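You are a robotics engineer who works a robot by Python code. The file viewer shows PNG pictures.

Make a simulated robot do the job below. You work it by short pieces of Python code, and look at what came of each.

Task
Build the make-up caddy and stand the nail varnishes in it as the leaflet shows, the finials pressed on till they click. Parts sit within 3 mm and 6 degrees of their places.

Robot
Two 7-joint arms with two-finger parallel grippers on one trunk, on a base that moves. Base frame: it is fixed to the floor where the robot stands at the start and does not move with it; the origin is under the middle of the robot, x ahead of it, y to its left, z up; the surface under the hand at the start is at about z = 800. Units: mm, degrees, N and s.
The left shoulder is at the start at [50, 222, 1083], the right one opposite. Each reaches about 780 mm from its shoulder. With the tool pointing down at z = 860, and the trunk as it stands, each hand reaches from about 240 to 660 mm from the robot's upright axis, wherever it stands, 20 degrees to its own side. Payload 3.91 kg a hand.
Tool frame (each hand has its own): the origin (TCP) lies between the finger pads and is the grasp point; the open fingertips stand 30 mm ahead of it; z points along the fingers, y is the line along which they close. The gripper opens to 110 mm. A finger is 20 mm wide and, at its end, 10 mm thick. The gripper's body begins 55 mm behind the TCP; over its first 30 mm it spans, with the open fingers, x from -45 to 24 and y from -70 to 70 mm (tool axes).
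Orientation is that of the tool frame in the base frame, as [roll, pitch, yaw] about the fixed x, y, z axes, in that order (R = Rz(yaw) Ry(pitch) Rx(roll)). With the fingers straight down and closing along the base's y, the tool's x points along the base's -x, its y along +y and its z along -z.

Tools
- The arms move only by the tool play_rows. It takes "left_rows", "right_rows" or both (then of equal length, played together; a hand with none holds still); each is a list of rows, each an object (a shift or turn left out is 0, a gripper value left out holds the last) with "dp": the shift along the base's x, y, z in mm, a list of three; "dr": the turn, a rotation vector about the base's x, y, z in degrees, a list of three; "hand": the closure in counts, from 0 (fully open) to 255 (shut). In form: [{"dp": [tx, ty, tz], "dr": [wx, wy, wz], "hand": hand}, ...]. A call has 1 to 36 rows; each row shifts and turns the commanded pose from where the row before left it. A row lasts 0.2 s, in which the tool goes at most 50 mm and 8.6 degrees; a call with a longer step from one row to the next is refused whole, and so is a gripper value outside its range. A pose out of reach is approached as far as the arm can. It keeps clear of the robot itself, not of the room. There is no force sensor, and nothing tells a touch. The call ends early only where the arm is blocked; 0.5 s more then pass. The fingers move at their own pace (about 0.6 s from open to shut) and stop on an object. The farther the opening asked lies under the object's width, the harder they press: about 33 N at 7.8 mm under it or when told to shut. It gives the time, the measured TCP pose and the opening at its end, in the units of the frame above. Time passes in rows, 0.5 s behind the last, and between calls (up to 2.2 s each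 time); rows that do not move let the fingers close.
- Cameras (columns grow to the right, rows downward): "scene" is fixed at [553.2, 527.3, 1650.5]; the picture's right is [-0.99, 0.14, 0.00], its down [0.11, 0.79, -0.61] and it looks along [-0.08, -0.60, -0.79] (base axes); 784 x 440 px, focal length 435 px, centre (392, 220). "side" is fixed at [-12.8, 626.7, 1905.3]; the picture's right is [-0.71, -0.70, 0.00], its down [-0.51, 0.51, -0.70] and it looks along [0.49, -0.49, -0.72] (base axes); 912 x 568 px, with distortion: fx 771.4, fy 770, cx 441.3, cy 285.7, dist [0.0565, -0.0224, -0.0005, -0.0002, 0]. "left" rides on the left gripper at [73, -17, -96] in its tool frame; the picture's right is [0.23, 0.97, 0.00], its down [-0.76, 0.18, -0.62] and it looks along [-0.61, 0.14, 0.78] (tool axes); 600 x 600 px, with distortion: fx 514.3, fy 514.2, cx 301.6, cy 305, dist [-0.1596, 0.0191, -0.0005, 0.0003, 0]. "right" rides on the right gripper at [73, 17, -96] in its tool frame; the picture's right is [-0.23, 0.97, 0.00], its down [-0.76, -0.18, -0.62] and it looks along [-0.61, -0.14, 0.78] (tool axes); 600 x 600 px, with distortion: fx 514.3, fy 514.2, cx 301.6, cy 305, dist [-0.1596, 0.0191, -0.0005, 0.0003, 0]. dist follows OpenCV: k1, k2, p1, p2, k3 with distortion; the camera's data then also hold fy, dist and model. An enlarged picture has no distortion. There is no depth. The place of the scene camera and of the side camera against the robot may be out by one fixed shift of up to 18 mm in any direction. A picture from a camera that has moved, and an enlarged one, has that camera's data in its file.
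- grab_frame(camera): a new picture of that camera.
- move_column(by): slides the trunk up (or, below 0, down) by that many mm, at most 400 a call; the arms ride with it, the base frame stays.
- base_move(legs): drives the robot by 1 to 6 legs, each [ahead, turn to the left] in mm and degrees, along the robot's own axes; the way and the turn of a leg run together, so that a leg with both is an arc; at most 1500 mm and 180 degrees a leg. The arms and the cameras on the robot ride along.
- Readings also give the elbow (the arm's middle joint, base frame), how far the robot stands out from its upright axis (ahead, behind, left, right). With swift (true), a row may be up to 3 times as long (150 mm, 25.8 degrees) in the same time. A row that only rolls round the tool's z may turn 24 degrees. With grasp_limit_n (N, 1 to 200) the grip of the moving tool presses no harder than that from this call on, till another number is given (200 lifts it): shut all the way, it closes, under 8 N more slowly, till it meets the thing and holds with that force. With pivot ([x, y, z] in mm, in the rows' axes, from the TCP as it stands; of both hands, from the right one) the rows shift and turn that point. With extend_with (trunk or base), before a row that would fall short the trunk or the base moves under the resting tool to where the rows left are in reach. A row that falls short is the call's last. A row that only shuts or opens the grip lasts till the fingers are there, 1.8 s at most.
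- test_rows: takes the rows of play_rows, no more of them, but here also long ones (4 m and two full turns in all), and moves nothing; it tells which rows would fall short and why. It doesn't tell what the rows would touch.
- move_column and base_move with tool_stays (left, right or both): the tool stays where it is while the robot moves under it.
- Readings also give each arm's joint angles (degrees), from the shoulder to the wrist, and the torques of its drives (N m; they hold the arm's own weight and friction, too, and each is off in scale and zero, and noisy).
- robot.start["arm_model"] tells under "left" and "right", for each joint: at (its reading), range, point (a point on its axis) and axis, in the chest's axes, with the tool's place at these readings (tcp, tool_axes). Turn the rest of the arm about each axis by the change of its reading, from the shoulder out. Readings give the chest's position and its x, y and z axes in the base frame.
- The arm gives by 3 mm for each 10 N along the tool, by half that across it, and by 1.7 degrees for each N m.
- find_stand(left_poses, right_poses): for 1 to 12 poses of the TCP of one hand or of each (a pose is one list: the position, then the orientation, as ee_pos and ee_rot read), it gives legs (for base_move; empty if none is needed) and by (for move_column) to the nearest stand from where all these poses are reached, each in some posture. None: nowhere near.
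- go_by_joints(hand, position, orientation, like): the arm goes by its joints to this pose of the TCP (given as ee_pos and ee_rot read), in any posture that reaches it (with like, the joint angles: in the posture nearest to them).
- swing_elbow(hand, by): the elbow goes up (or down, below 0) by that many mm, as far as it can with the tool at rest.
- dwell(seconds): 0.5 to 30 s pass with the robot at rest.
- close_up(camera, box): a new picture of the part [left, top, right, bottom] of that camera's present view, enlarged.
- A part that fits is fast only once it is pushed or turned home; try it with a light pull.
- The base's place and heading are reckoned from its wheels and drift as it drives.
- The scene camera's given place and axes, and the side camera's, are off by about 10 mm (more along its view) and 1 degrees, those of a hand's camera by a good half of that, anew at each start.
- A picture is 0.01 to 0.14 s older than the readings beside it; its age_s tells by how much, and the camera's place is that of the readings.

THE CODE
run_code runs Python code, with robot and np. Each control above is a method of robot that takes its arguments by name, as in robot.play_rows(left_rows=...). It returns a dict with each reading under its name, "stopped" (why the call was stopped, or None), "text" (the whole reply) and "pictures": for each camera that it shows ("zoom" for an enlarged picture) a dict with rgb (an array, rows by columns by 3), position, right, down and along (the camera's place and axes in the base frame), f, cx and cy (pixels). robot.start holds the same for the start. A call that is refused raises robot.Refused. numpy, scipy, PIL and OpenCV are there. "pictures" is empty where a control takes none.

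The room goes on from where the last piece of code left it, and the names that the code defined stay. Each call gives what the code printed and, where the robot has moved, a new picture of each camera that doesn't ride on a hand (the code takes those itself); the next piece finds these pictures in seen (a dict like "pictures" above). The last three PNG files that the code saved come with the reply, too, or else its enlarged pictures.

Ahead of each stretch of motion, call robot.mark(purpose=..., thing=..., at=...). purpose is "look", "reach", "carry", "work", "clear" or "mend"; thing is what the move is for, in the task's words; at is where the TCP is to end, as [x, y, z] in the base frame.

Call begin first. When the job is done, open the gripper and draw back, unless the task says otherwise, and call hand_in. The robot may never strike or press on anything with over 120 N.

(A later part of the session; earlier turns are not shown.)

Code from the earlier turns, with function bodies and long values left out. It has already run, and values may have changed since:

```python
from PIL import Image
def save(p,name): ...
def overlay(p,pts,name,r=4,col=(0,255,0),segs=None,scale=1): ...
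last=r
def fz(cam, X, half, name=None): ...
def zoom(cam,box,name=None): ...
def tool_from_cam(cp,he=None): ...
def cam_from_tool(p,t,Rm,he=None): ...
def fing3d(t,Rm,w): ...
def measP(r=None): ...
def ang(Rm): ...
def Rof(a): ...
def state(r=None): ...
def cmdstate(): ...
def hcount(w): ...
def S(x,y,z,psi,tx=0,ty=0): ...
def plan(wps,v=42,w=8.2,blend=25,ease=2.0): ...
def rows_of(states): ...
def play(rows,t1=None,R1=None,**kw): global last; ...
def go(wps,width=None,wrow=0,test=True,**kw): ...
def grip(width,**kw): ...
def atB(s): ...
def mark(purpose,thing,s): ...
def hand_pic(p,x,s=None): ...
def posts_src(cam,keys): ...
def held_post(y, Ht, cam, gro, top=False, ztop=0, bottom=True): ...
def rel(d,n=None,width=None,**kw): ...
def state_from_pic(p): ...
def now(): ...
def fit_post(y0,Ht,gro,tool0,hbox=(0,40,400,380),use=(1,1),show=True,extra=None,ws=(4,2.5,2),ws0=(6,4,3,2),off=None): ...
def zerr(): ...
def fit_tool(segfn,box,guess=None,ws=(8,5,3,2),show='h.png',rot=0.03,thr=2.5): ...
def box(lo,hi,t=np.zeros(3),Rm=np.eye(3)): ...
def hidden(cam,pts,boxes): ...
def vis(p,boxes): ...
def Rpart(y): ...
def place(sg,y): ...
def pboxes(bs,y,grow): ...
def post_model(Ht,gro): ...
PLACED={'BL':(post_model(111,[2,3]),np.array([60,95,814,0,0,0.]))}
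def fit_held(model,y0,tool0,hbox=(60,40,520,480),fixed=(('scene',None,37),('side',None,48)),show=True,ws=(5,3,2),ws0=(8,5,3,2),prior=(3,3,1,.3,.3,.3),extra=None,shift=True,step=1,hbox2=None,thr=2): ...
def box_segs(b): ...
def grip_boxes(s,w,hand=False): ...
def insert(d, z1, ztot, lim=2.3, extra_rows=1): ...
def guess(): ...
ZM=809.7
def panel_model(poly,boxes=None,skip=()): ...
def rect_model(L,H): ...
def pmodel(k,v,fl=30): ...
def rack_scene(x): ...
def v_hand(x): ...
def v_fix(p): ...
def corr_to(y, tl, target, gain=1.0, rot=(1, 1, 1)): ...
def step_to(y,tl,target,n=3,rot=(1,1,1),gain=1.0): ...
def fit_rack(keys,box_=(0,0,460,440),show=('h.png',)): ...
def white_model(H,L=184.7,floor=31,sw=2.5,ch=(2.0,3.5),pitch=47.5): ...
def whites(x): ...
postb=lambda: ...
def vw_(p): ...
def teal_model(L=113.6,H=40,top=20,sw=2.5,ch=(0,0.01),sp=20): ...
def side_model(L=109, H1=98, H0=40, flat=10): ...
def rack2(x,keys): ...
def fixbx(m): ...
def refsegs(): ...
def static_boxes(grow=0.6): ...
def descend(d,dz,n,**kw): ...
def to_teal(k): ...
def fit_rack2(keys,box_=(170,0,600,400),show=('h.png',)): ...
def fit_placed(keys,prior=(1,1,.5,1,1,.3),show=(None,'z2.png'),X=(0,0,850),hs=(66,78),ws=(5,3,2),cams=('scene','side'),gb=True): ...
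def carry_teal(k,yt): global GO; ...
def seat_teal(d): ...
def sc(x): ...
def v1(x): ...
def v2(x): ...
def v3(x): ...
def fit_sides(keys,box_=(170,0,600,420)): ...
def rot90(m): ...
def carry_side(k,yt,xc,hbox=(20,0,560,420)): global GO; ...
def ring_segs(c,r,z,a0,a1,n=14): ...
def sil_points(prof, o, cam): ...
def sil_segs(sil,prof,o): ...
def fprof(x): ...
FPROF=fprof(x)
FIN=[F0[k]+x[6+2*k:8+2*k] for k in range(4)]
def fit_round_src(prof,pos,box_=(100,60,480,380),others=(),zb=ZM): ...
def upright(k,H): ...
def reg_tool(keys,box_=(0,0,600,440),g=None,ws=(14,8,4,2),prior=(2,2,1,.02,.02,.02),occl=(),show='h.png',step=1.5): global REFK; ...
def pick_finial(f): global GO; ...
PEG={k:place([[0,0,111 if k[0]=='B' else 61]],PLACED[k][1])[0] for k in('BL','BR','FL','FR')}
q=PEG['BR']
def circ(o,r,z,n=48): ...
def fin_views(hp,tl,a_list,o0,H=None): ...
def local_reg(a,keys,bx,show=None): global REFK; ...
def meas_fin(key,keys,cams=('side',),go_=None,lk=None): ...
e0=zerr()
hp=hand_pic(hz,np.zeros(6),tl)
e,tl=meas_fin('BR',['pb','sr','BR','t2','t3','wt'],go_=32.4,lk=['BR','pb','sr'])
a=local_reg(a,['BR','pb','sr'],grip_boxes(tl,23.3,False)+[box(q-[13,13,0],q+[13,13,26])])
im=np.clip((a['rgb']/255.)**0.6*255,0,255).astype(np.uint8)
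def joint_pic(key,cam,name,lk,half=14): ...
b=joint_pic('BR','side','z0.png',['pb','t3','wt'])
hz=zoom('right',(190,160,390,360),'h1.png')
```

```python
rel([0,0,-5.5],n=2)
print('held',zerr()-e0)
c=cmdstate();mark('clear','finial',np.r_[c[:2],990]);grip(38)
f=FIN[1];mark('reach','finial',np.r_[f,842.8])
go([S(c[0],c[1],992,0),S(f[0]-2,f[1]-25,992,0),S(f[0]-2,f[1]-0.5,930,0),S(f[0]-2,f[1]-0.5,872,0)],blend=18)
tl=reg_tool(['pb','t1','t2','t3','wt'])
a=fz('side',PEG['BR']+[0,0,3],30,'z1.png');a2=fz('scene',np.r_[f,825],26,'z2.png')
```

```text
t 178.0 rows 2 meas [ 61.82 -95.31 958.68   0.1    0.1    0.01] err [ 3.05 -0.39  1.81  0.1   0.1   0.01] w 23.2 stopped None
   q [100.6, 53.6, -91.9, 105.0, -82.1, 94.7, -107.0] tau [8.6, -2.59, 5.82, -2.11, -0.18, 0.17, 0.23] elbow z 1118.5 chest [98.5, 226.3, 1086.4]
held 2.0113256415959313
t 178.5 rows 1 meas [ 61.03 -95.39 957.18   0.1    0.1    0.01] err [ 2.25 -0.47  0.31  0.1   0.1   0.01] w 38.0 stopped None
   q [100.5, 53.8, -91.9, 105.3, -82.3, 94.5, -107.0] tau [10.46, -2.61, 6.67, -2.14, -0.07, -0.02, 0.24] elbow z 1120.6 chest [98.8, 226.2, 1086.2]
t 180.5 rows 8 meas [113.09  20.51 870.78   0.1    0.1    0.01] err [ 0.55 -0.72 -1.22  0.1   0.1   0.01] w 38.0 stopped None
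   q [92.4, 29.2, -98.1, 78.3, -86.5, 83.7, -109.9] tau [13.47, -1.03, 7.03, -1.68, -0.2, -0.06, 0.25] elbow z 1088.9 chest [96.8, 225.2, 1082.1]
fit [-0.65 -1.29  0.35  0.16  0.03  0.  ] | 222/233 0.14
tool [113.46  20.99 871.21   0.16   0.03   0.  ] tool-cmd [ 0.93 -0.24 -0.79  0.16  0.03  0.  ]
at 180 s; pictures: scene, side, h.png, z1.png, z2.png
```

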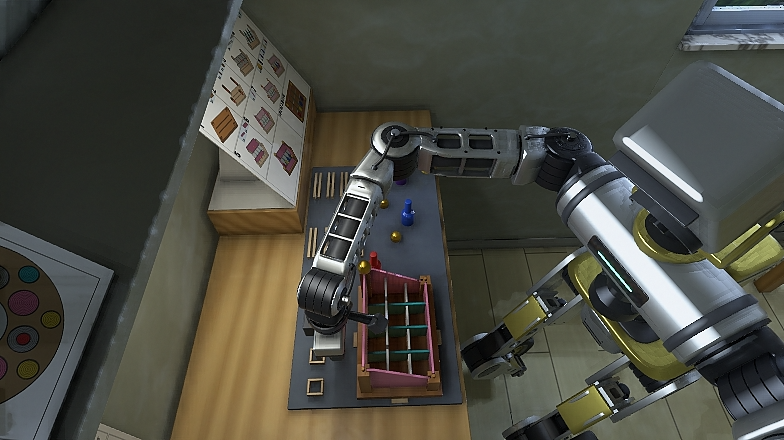

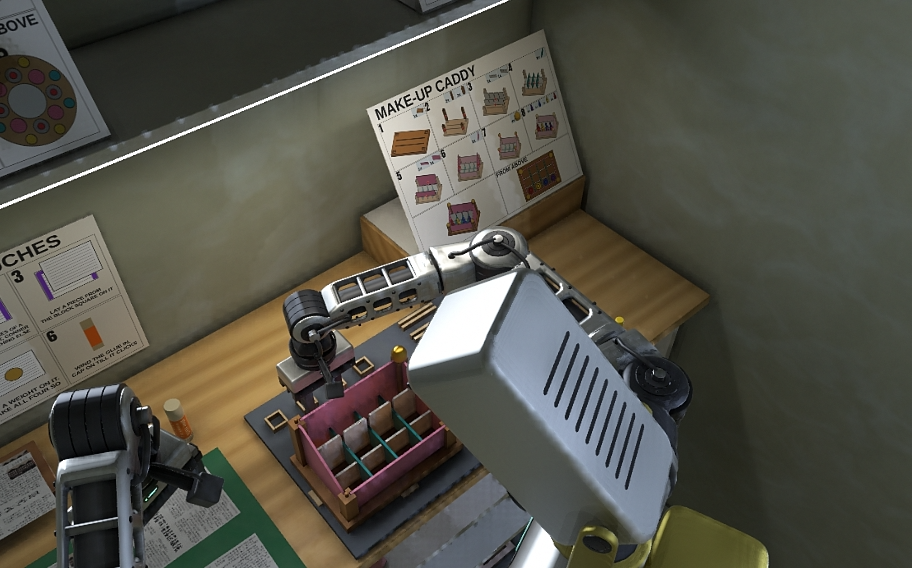

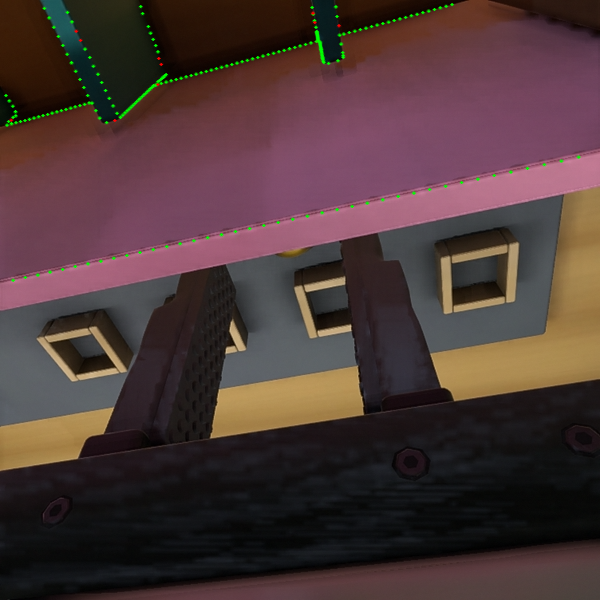

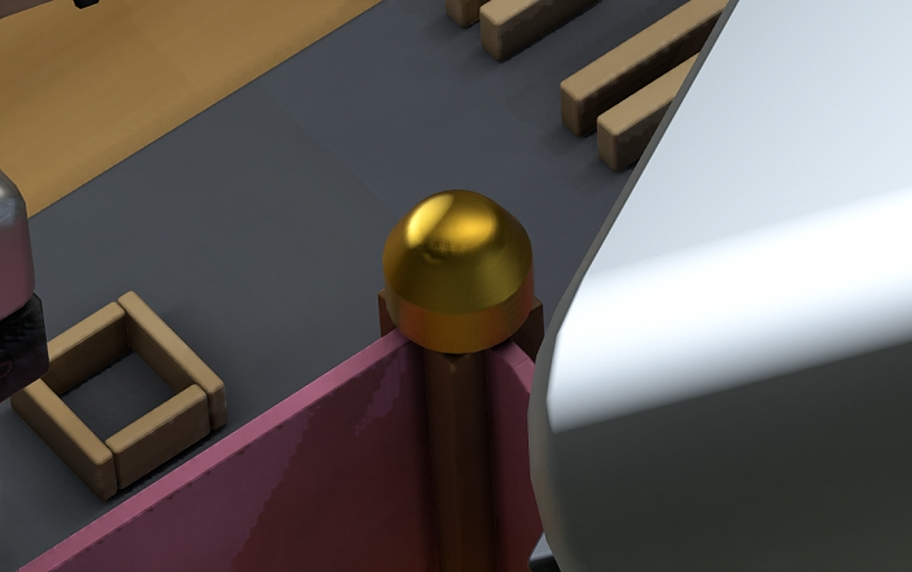

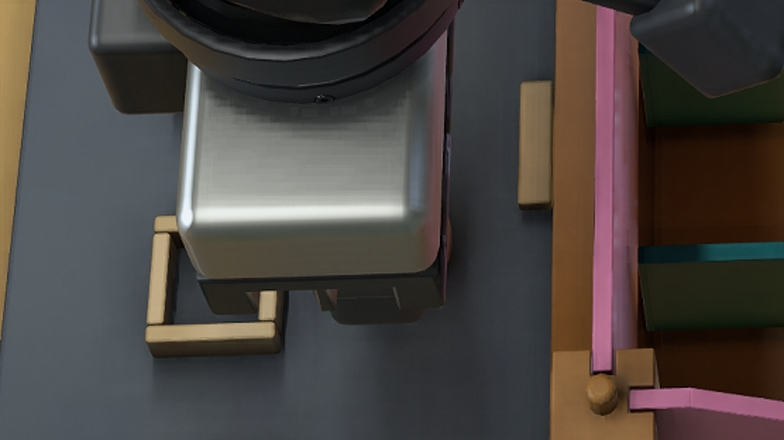

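```python
hz=zoom('right',(200,170,380,350));hp=hand_pic(hz,np.zeros(6),tl);o=np.r_[f,ZM+1]
overlay(hp,None,'h0.png',segs=list(sil_segs(sil_points(FPROF,o,hp['position']),FPROF,o)))
pick_finial(f)
q=PEG['BL'];mark('carry','finial',q+[0,0,33])
c=cmdstate()
go([S(c[0],c[1],935,0),S(c[0]-4,c[1]+10,988,0),S(q[0]-1,q[1]-0.3,988,0),S(q[0]-1,q[1]-0.3,974,0)],blend=10,v=40)
zoom('right',(0,0,600,600),'h1.png');a=fz('side',q+[0,0,15],30,'z1.png')
```

```text
t 181.4 rows 3 meas [115.55  20.97 843.48   0.1    0.1    0.01] err [ 1.95 -0.69 -0.11  0.1   0.1   0.01] w 38.0 stopped None
   q [89.5, 28.6, -99.0, 76.8, -88.3, 80.8, -110.6] tau [13.91, -0.5, 6.89, -1.67, -0.09, -0.14, 0.18] elbow z 1076.5 chest [96.7, 225.2, 1082.1]
t 182.0 rows 1 meas [115.57  20.77 843.38   0.1    0.1    0.01] err [ 1.97 -0.89 -0.21  0.1   0.1   0.01] w 23.6 stopped None
   q [89.5, 28.6, -99.0, 76.8, -88.3, 80.8, -110.5] tau [13.92, -1.4, 7.19, -1.71, -0.05, -0.05, 0.18] elbow z 1076.5 chest [96.7, 225.2, 1082.1]
GO 33.73187600268034
t 184.1 rows 8 meas [ 61.68  93.95 972.88   0.1    0.1    0.01] err [ 2.38 -1.13 -1.12  0.1   0.1   0.01] w 23.6 stopped None
   q [101.6, 18.1, -92.9, 76.3, -79.4, 93.2, -100.5] tau [13.53, -0.55, 6.76, -1.99, -0.12, -0.14, 0.22] elbow z 1139.1 chest [97.7, 225.5, 1082.7]
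at 184 s; pictures: scene, side, h0.png, h1.png, z1.png
```

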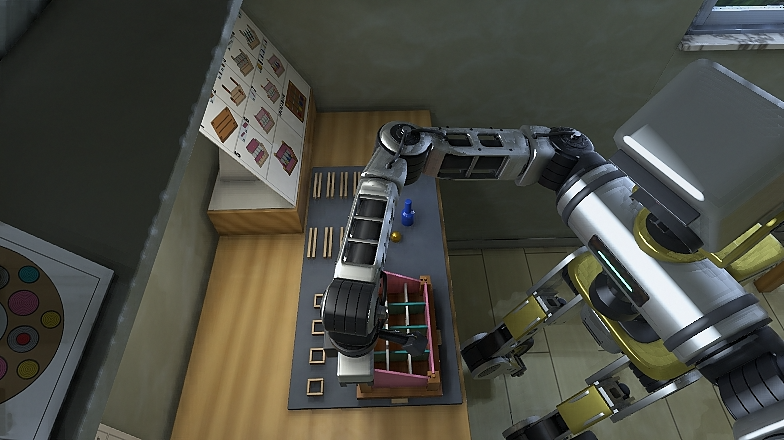

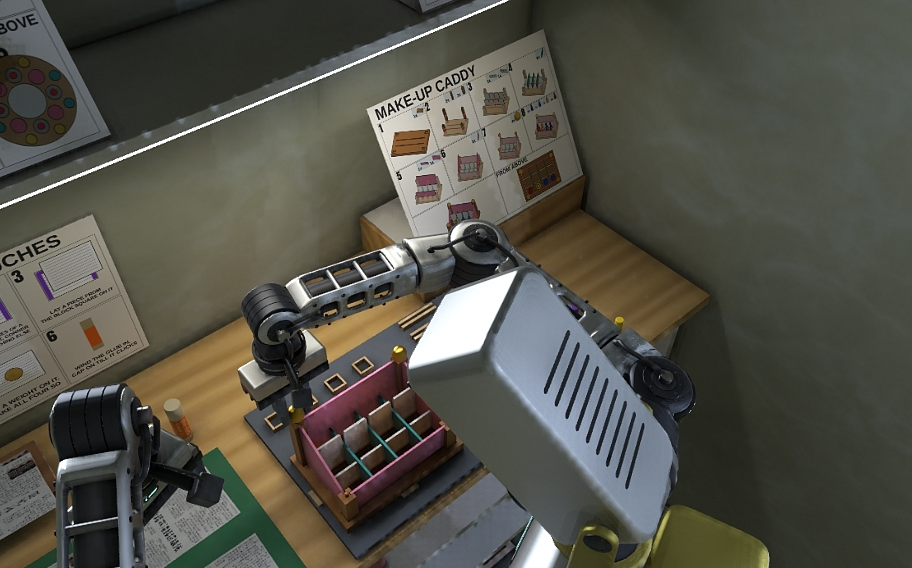

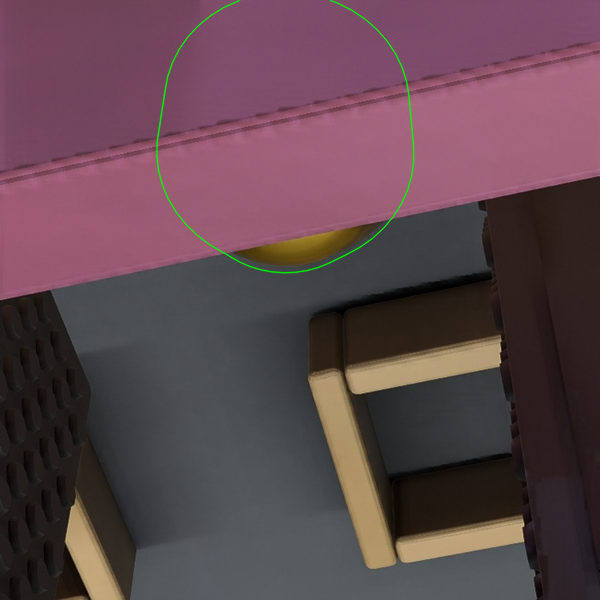

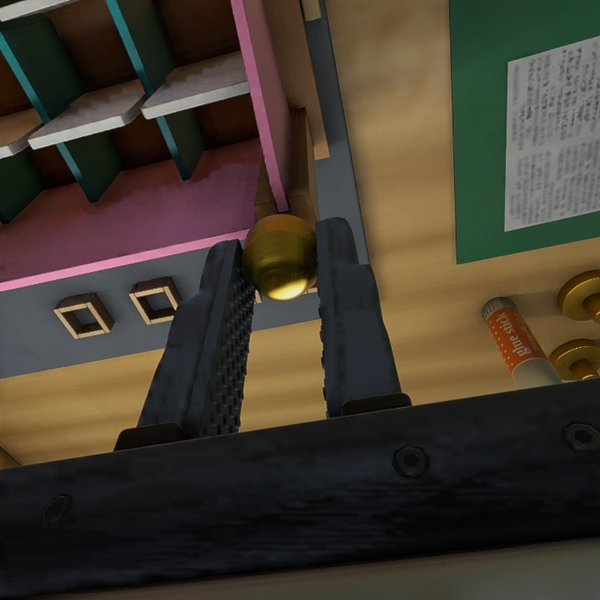

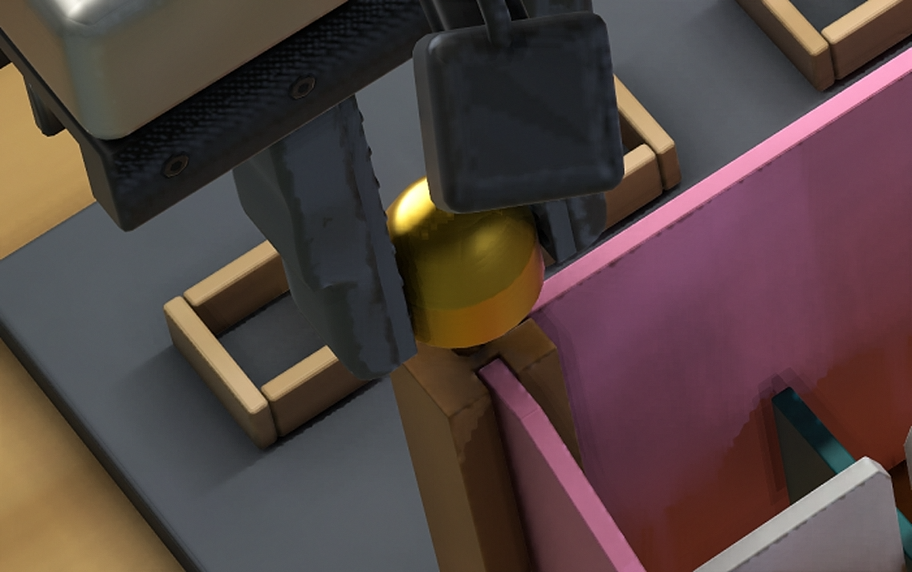

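```python
KB=['pb','sl','BL','t1','t2','wt']
e,tl=meas_fin('BL',KB,go_=32.5,lk=['BL','pb','sl'])
```

```text
fit [-0.48 -1.52 -0.29  0.22 -0.04 -0.01] | 981/1038 0.21
tool [ 61.71  93.62 972.84   0.22  -0.04  -0.01] tool-cmd [ 2.41 -1.46 -1.16  0.22 -0.04 -0.01]
fit [0.13 0.16] | 309/418 0.58
fit [ 60.51  93.48 940.43   0.08  -0.05] | 89/96 0.35 53/81 0.75
finial-peg [ 0.22 -1.9  14.63] finial-tool [ -1.2   -0.14 -32.41]
at 184 s; pictures: h0.png, h1.png, z1.png
```

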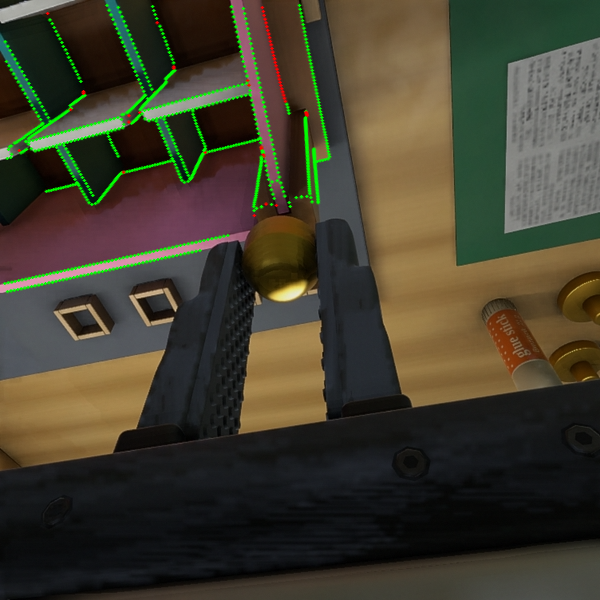

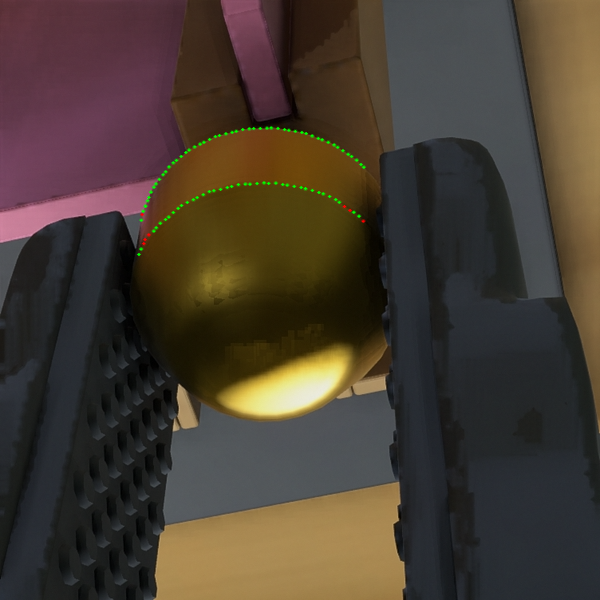

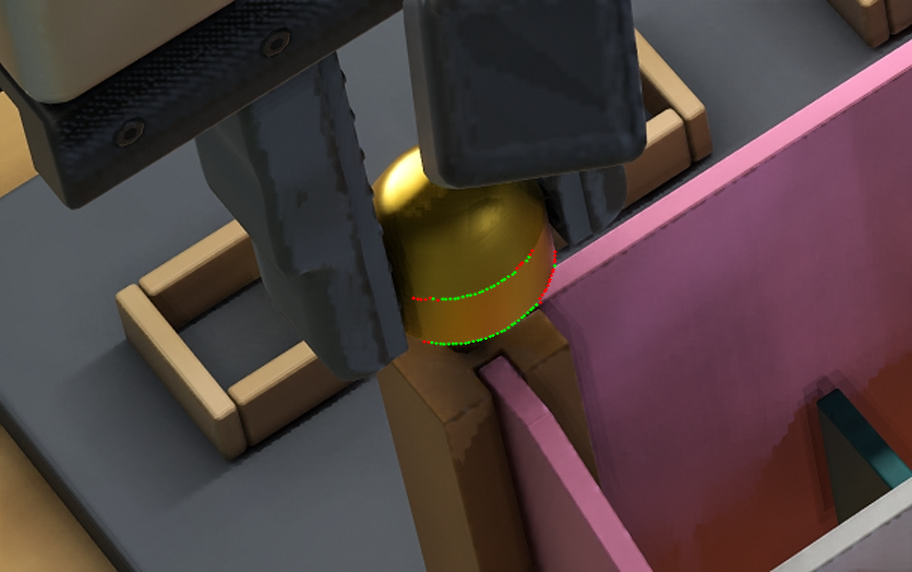

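```python
descend([-0.1,1.3],3,2)
e,tl=meas_fin('BL',KB,go_=32.5,lk=['BL','pb','sl'])
```

```text
t 184.7 rows 2 meas [ 62.46  95.04 969.78   0.1    0.1    0.01] err [ 3.27 -1.34 -1.22  0.1   0.1   0.01] w 23.6 stopped None
   q [101.4, 17.8, -93.0, 76.0, -79.6, 93.0, -100.5] tau [13.64, -0.28, 6.82, -2.34, -0.15, -0.06, 0.16] elbow z 1138.2 chest [97.8, 225.4, 1082.7]
fit [-1.35 -0.97  0.01  0.22  0.   -0.01] | 958/1010 0.23
tool [ 61.92  95.13 970.13   0.22   0.    -0.01] tool-cmd [ 2.73 -1.25 -0.87  0.22  0.   -0.01]
fit [0.14 0.15] | 302/411 0.54
fit [ 60.91  94.84 937.21   0.06  -0.02] | 88/96 0.27 77/80 0.24
finial-peg [ 0.61 -0.54 11.42] finial-tool [ -1.02  -0.29 -32.92]
at 185 s; pictures: scene, side, h0.png, h1.png, z1.png
```

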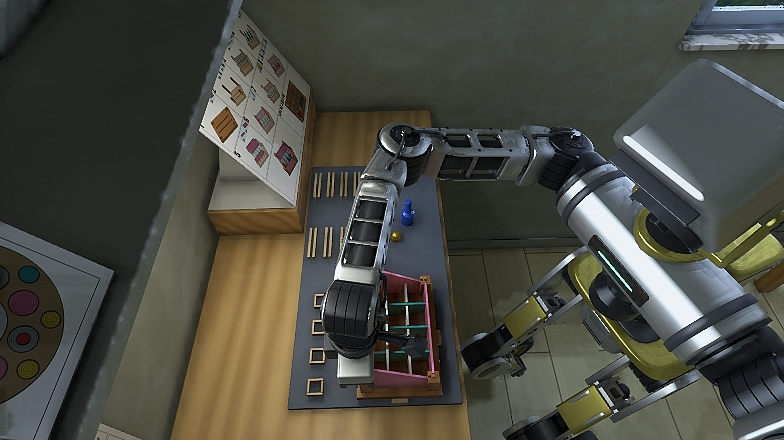

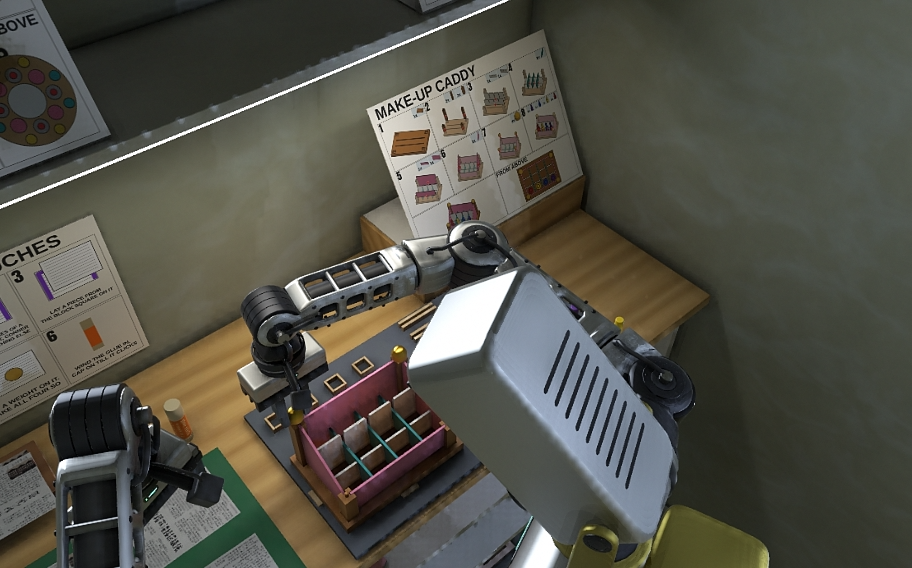

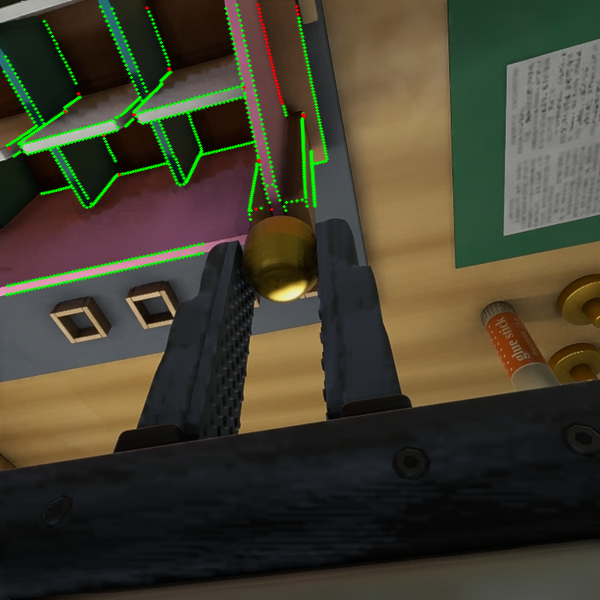

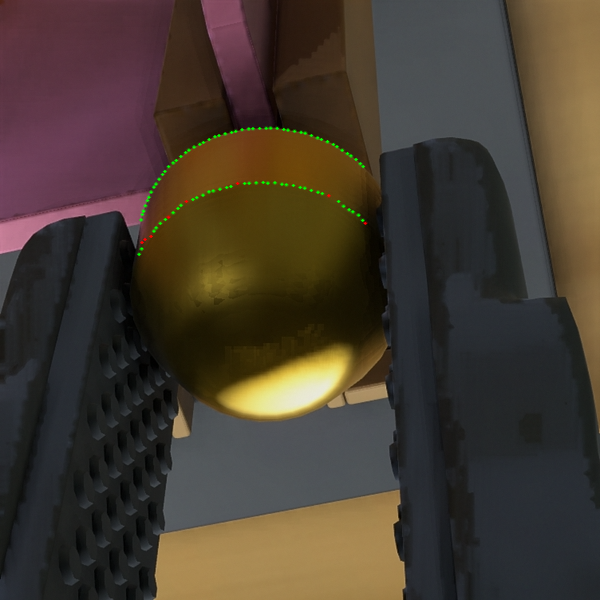

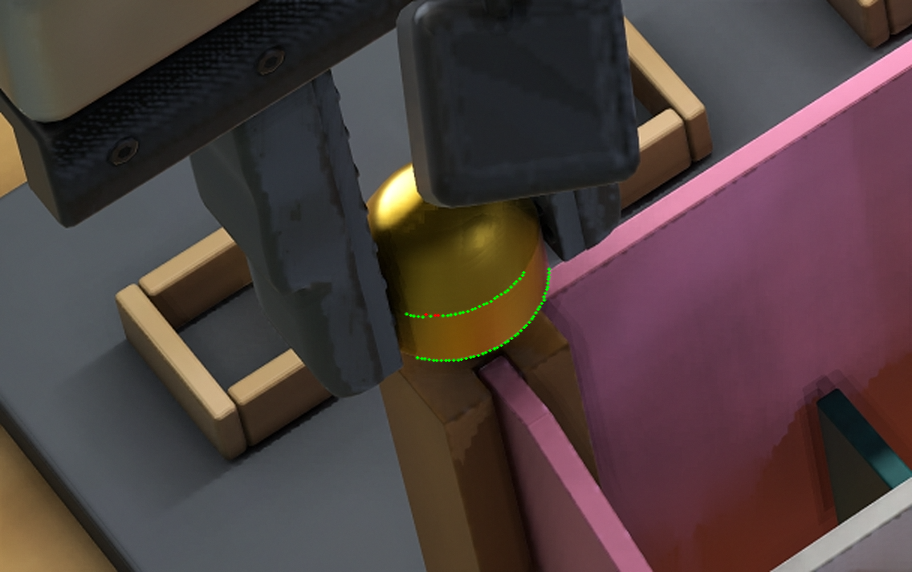

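```python
def press_fin(key,e,gain=0.7,over=13.3,d=None):
    global e0,zseat
    mark('work','finial',PEG[key]+[0,0,33.7]);e0=zerr()
    d=-gain*np.array(e[:2]) if d is None else d
    dz=e[2]-3.3;descend(d,dz,4);h=zerr()-e0;print('held',h)
    if h>2.0: return False
    zseat=cmdstate()[2]-2.0
    rel([0,0,-(2+over)],n=5);print('held',zerr()-e0);return True
ok=press_fin('BL',e)
e,tl=meas_fin('BL',KB,go_=32.5,lk=['BL','pb','sl'])
```

```text
t 185.8 rows 4 meas [ 60.39  94.72 962.68   0.1    0.1    0.01] err [ 1.62 -2.04 -0.2   0.1   0.1   0.01] w 23.6 stopped None
   q [100.6, 17.8, -93.3, 76.5, -80.1, 92.2, -100.2] tau [13.75, -0.23, 7.28, -2.2, -0.11, -0.06, 0.21] elbow z 1135.4 chest [97.8, 225.4, 1082.7]
held 0.3183857719451453
t 187.1 rows 5 meas [ 59.95  95.98 959.68   0.4   -0.5    0.01] err [ 1.18 -0.77 12.1   0.4  -0.5   0.01] w 23.6 stopped None
   q [100.1, 17.8, -93.4, 76.6, -80.8, 91.6, -100.0] tau [4.22, -2.51, 1.03, -1.43, 0.08, -0.47, 0.17] elbow z 1138.5 chest [96.7, 225.1, 1083.6]
held 12.450787224644841
fit [-0.21 -1.53 -0.35  0.67 -0.47 -0.1 ] | 781/929 0.28
tool [ 60.82  95.63 958.81   0.67  -0.47  -0.1 ] tool-cmd [ 2.05 -1.13 11.22  0.67 -0.47 -0.1 ]
fit [ 0.49 -0.39] | 169/311 0.86
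fit [ 58.8   95.95 928.37  -0.07  -0.33] | 99/112 0.29 55/57 0.52
finial-peg [-1.5   0.58  2.57] finial-tool [ -2.02   0.33 -30.44]
at 187 s; pictures: scene, side, h0.png, h1.png, z1.png
```

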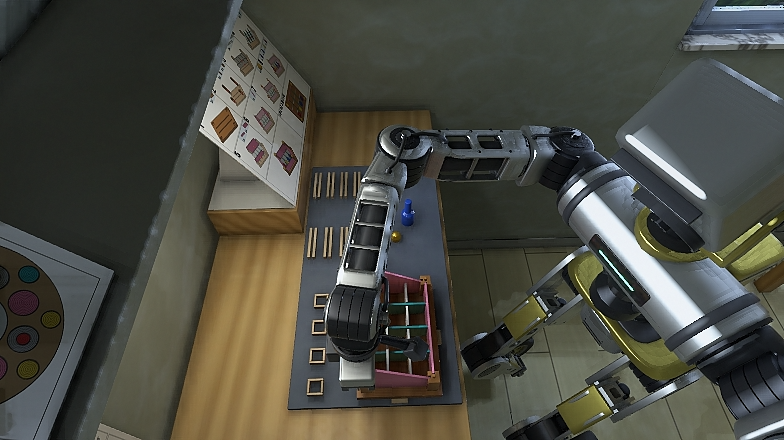

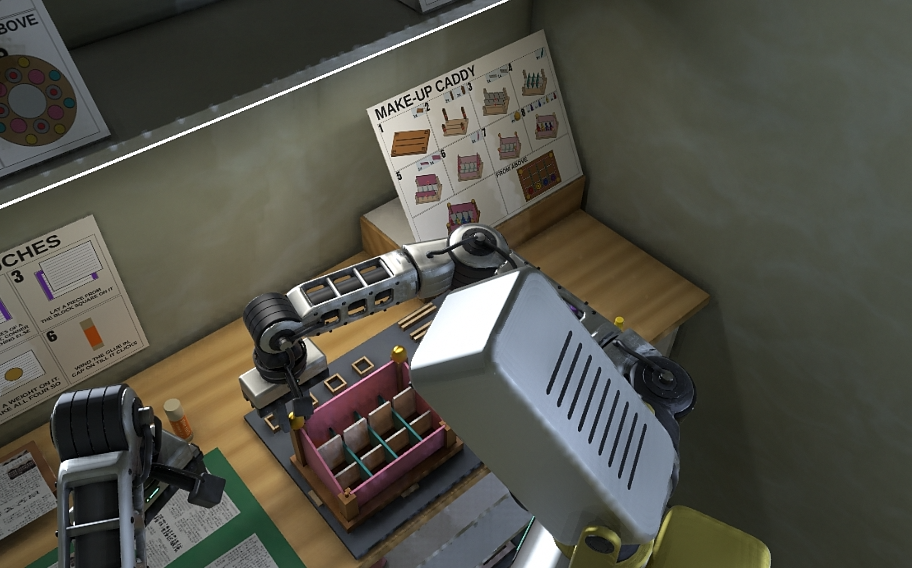

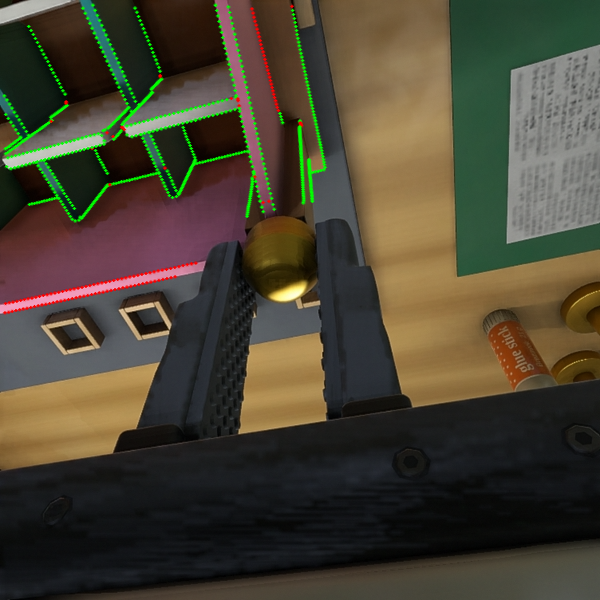

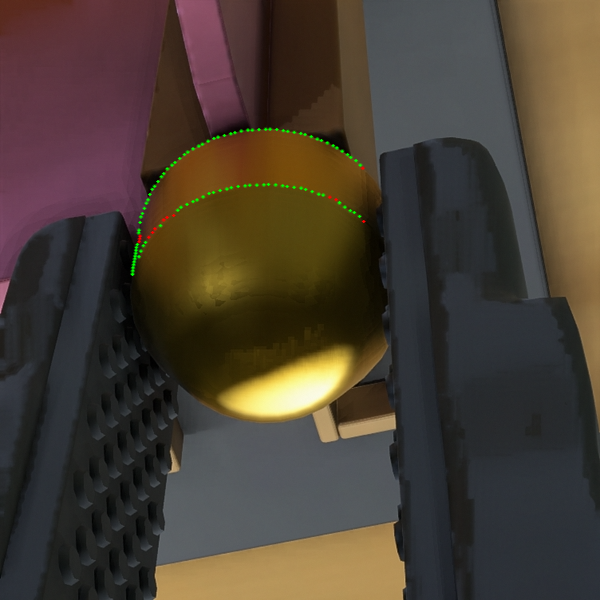

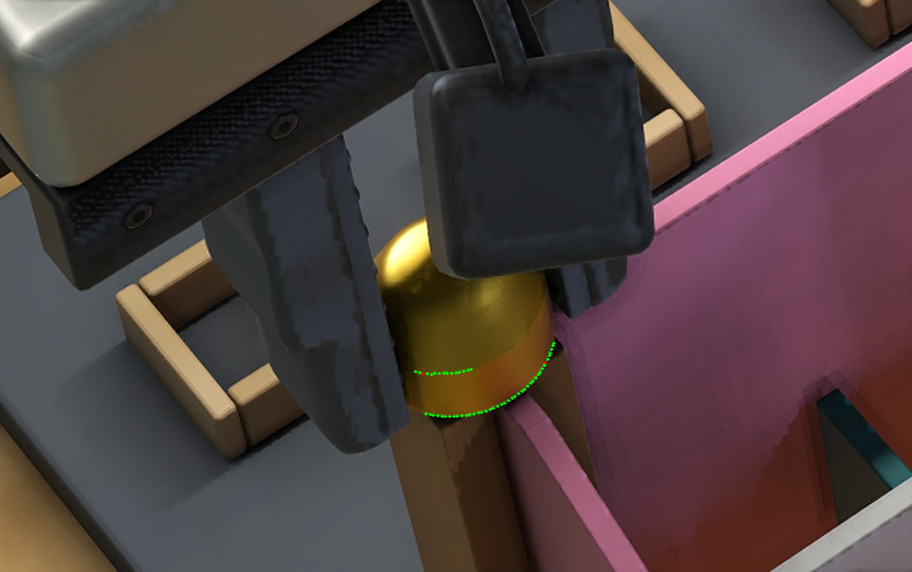

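```python
def gam(p,name,g=0.6):
    Image.fromarray(np.clip((p['rgb']/255.)**g*255,0,255).astype(np.uint8)).save(name)
gam(fz('side',q+[0,0,3],14),'z0.png')
rel([0,0,12.45+3.3],n=4);print('held',zerr()-e0)
gam(fz('side',q+[0,0,3],14),'z1.png');gam(zoom('right',(190,160,390,360)),'h1.png')
```

```text
t 188.3 rows 4 meas [ 60.53  95.24 962.28   0.1    0.     0.11] err [ 1.76 -1.52 -1.05  0.1   0.    0.11] w 23.6 stopped None
   q [100.5, 17.8, -93.1, 76.4, -80.3, 92.3, -100.1] tau [14.49, -0.69, 7.19, -2.45, -0.12, -0.03, 0.2] elbow z 1135.1 chest [97.2, 225.8, 1083.7]
held 0.40282067745442873
at 188 s; pictures: scene, side, z0.png, z1.png, h1.png
```

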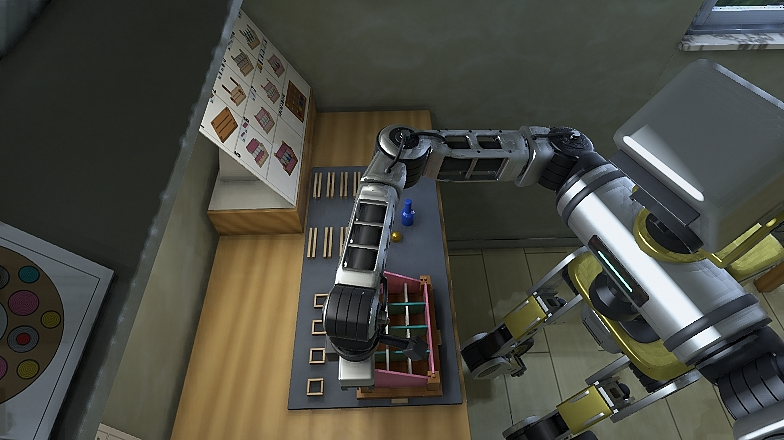

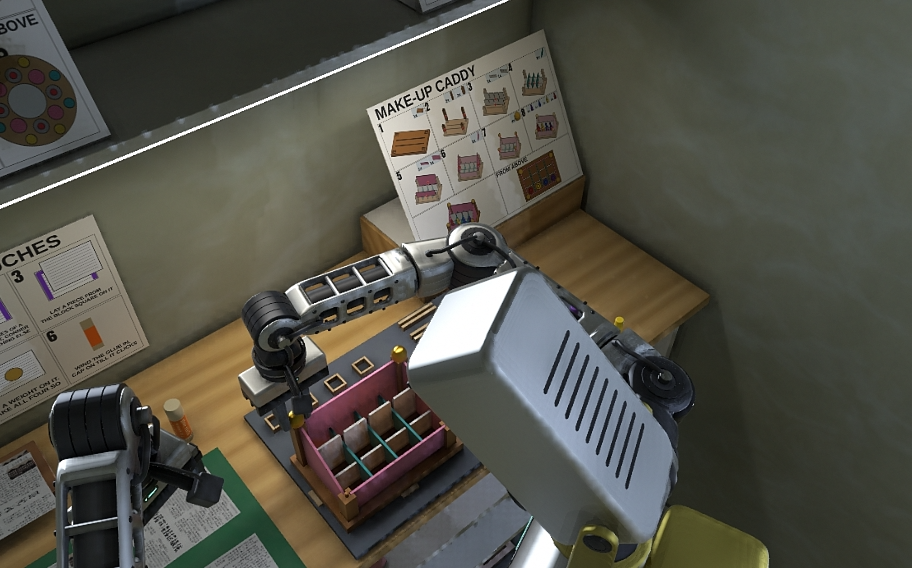

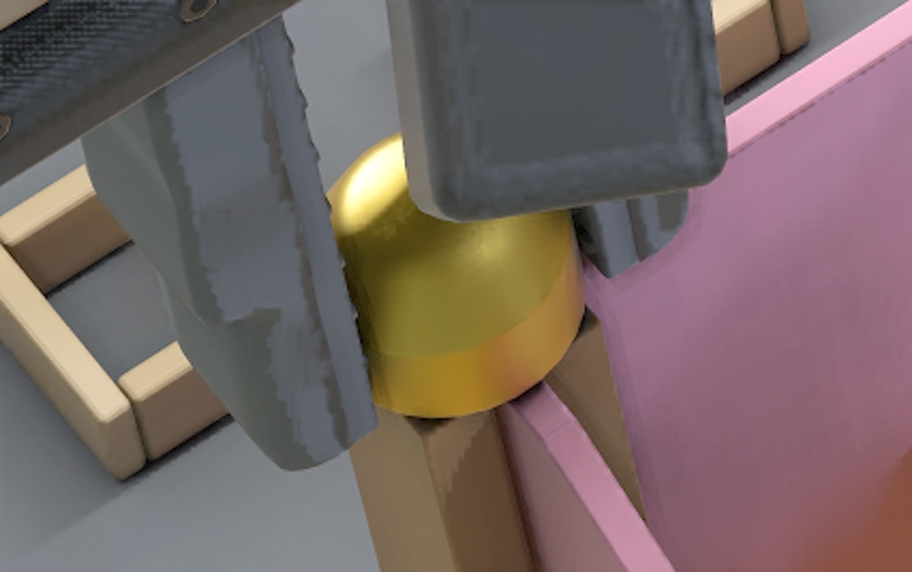

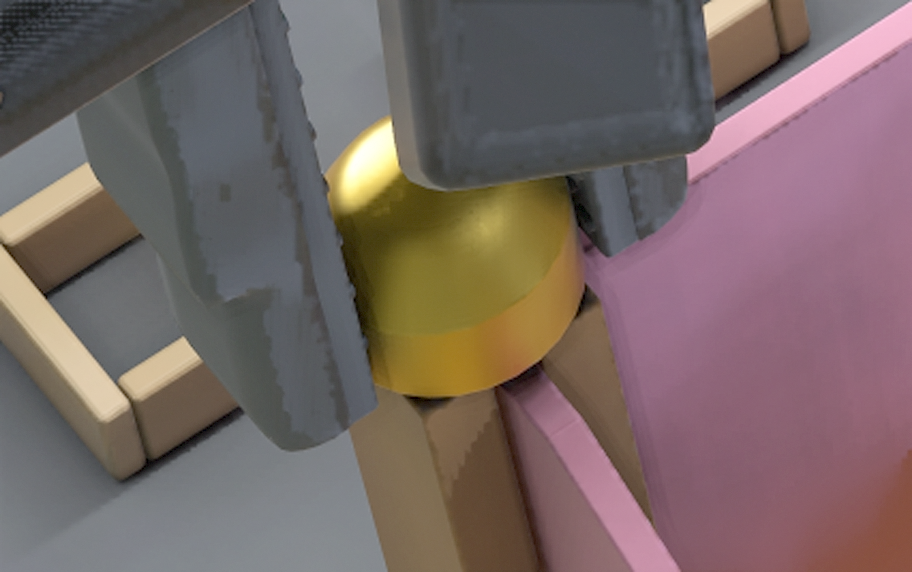

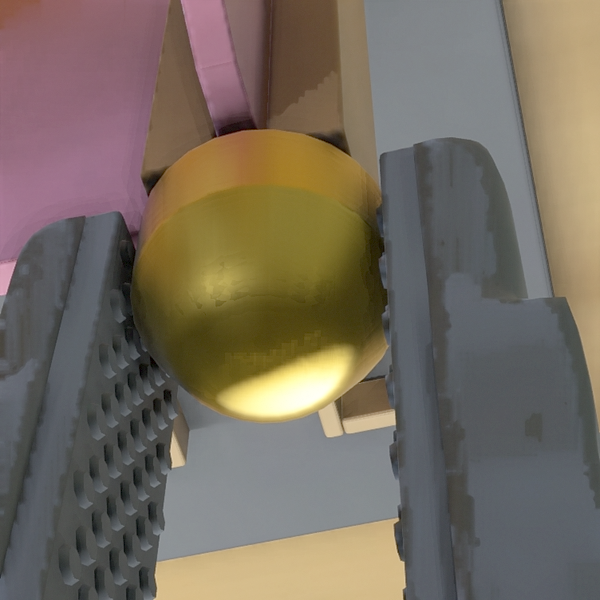

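```python
rel([0,0,-5.5],n=2);print('held',zerr()-e0)
c=cmdstate();mark('clear','finial',np.r_[c[:2],990]);grip(35)
f=FIN[2];mark('reach','finial',np.r_[f,842.8])
go([S(c[0],c[1],994,0),S(10,-100,990,0),S(f[0]-2,f[1]+8,955,0),S(f[0]-2,f[1]-0.3,910,0),S(f[0]-2,f[1]-0.3,872,0)],blend=18)
zoom('right',(0,0,600,600),'h0.png')
tl=fit_round_src(FPROF,f)
```

```text
t 188.8 rows 2 meas [ 61.02  95.39 958.58   0.2    0.     0.11] err [ 2.25 -1.36  0.75  0.2   0.    0.11] w 23.6 stopped None
   q [100.2, 17.8, -93.3, 76.6, -80.5, 92.0, -100.1] tau [12.41, -0.49, 5.93, -1.88, -0.14, -0.15, 0.21] elbow z 1130.0 chest [97.1, 225.8, 1083.9]
held 2.243753719591723
t 189.4 rows 1 meas [ 62.02  96.4  958.18   0.1   -0.1    0.11] err [ 3.25 -0.35  0.35  0.1  -0.1   0.11] w 34.8 stopped None
   q [100.1, 17.9, -93.4, 76.7, -80.7, 91.8, -100.0] tau [13.25, -1.0, 6.26, -2.6, 0.0, 0.01, 0.22] elbow z 1130.0 chest [97.2, 225.8, 1083.8]
t 192.4 rows 13 meas [  -6.04 -242.07  868.98   -0.2    -0.      0.11] err [ 2.04 -0.16 -3.02 -0.2  -0.    0.11] w 34.8 stopped None
   q [91.1, 87.2, -96.6, 127.2, -93.3, 85.8, -118.7] tau [5.74, -0.87, 6.61, -1.15, 0.01, 0.07, 0.16] elbow z 1079.3 chest [97.3, 225.8, 1083.3]
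fit [-0.78 -1.32  0.06 -0.    0.   -0.  ] | 121/127 0.21
tool [  -6.02 -242.06  869.38   -0.      0.     -0.  ] tool-cmd [ 2.07 -0.16 -2.62 -0.    0.   -0.  ]
at 192 s; pictures: scene, side, h0.png, h.png
```

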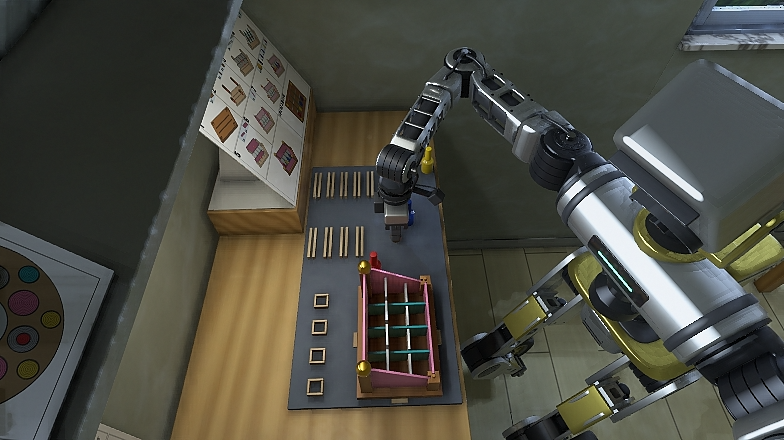

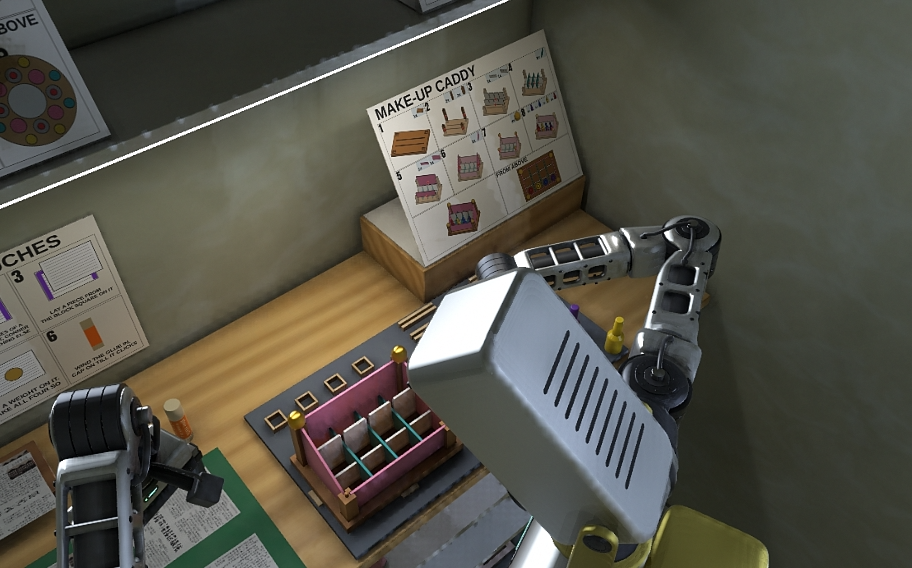

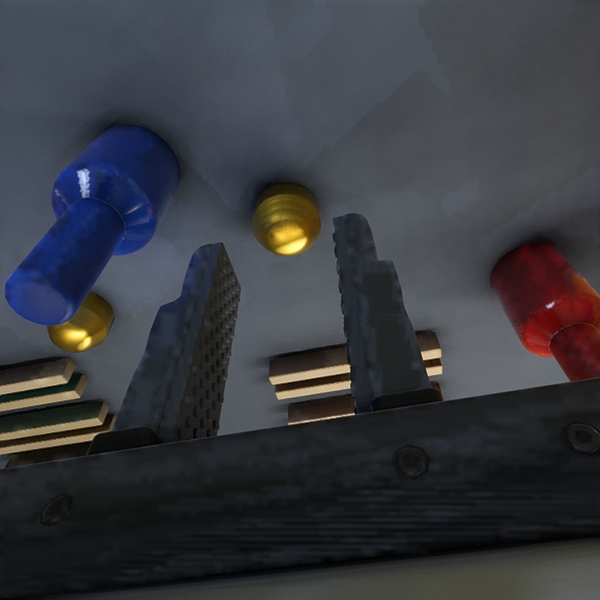

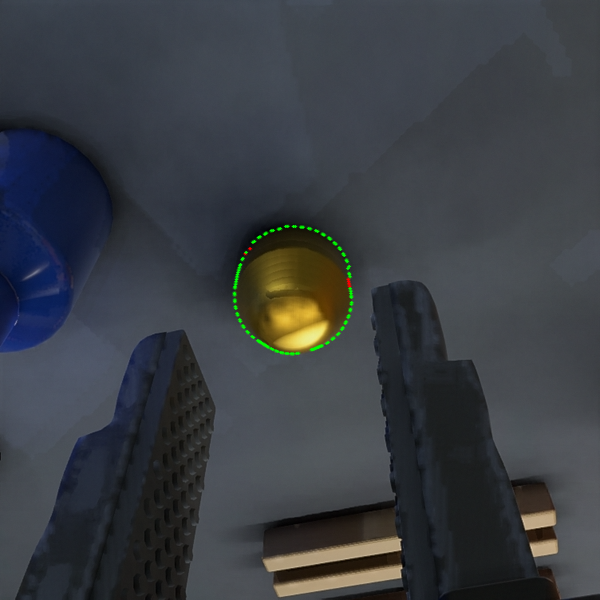

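```python
HB1=hand_pic(zoom('right',(0,0,600,600)),np.zeros(6),tl);SB1=fz('side',np.array([-70,-440,845.]),40)
pick_finial(f)
q=PEG['FR'];mark('carry','finial',q+[0,0,33.7])
c=cmdstate()
go([S(c[0],c[1],900,0),S(c[0]-15,c[1]+45,935,0),S(q[0]-1,q[1]+0.6,937,0),S(q[0]-1,q[1]+0.6,922.5,0)],blend=10,v=40)
zoom('right',(0,0,600,600),'h1.png');a=fz('scene',q+[0,0,15],20,'z1.png');a=fz('side',q+[0,0,15],30,'z2.png')
```

```text
t 193.3 rows 3 meas [  -7.63 -242.24  844.58   -0.2     0.1     0.01] err [ 0.52 -0.49 -0.84 -0.2   0.1   0.01] w 34.8 stopped None
   q [87.8, 86.6, -98.7, 126.6, -96.7, 81.6, -118.2] tau [5.31, -0.86, 6.65, -1.06, -0.13, -0.04, 0.15] elbow z 1077.4 chest [97.3, 225.8, 1083.3]
t 193.9 rows 1 meas [  -7.63 -242.24  844.58   -0.2    -0.      0.01] err [ 0.52 -0.49 -0.84 -0.2  -0.    0.01] w 23.9 stopped None
   q [87.8, 86.6, -98.7, 126.6, -96.7, 81.6, -118.2] tau [5.69, -0.76, 6.63, -0.83, -0.06, -0.01, 0.15] elbow z 1077.4 chest [97.3, 225.8, 1083.3]
GO 34.94826610639893
t 196.0 rows 8 meas [-60.37 -96.32 918.98  -0.2    0.1    0.01] err [ 0.59 -1.79 -3.52 -0.2   0.1   0.01] w 23.9 stopped None
   q [99.9, 57.8, -95.0, 132.3, -83.7, 89.2, -84.4] tau [8.45, -1.02, 6.27, -1.62, -0.1, -0.02, 0.11] elbow z 1110.5 chest [97.2, 225.9, 1083.8]
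at 196 s; pictures: scene, side, h1.png, z1.png, z2.png
```

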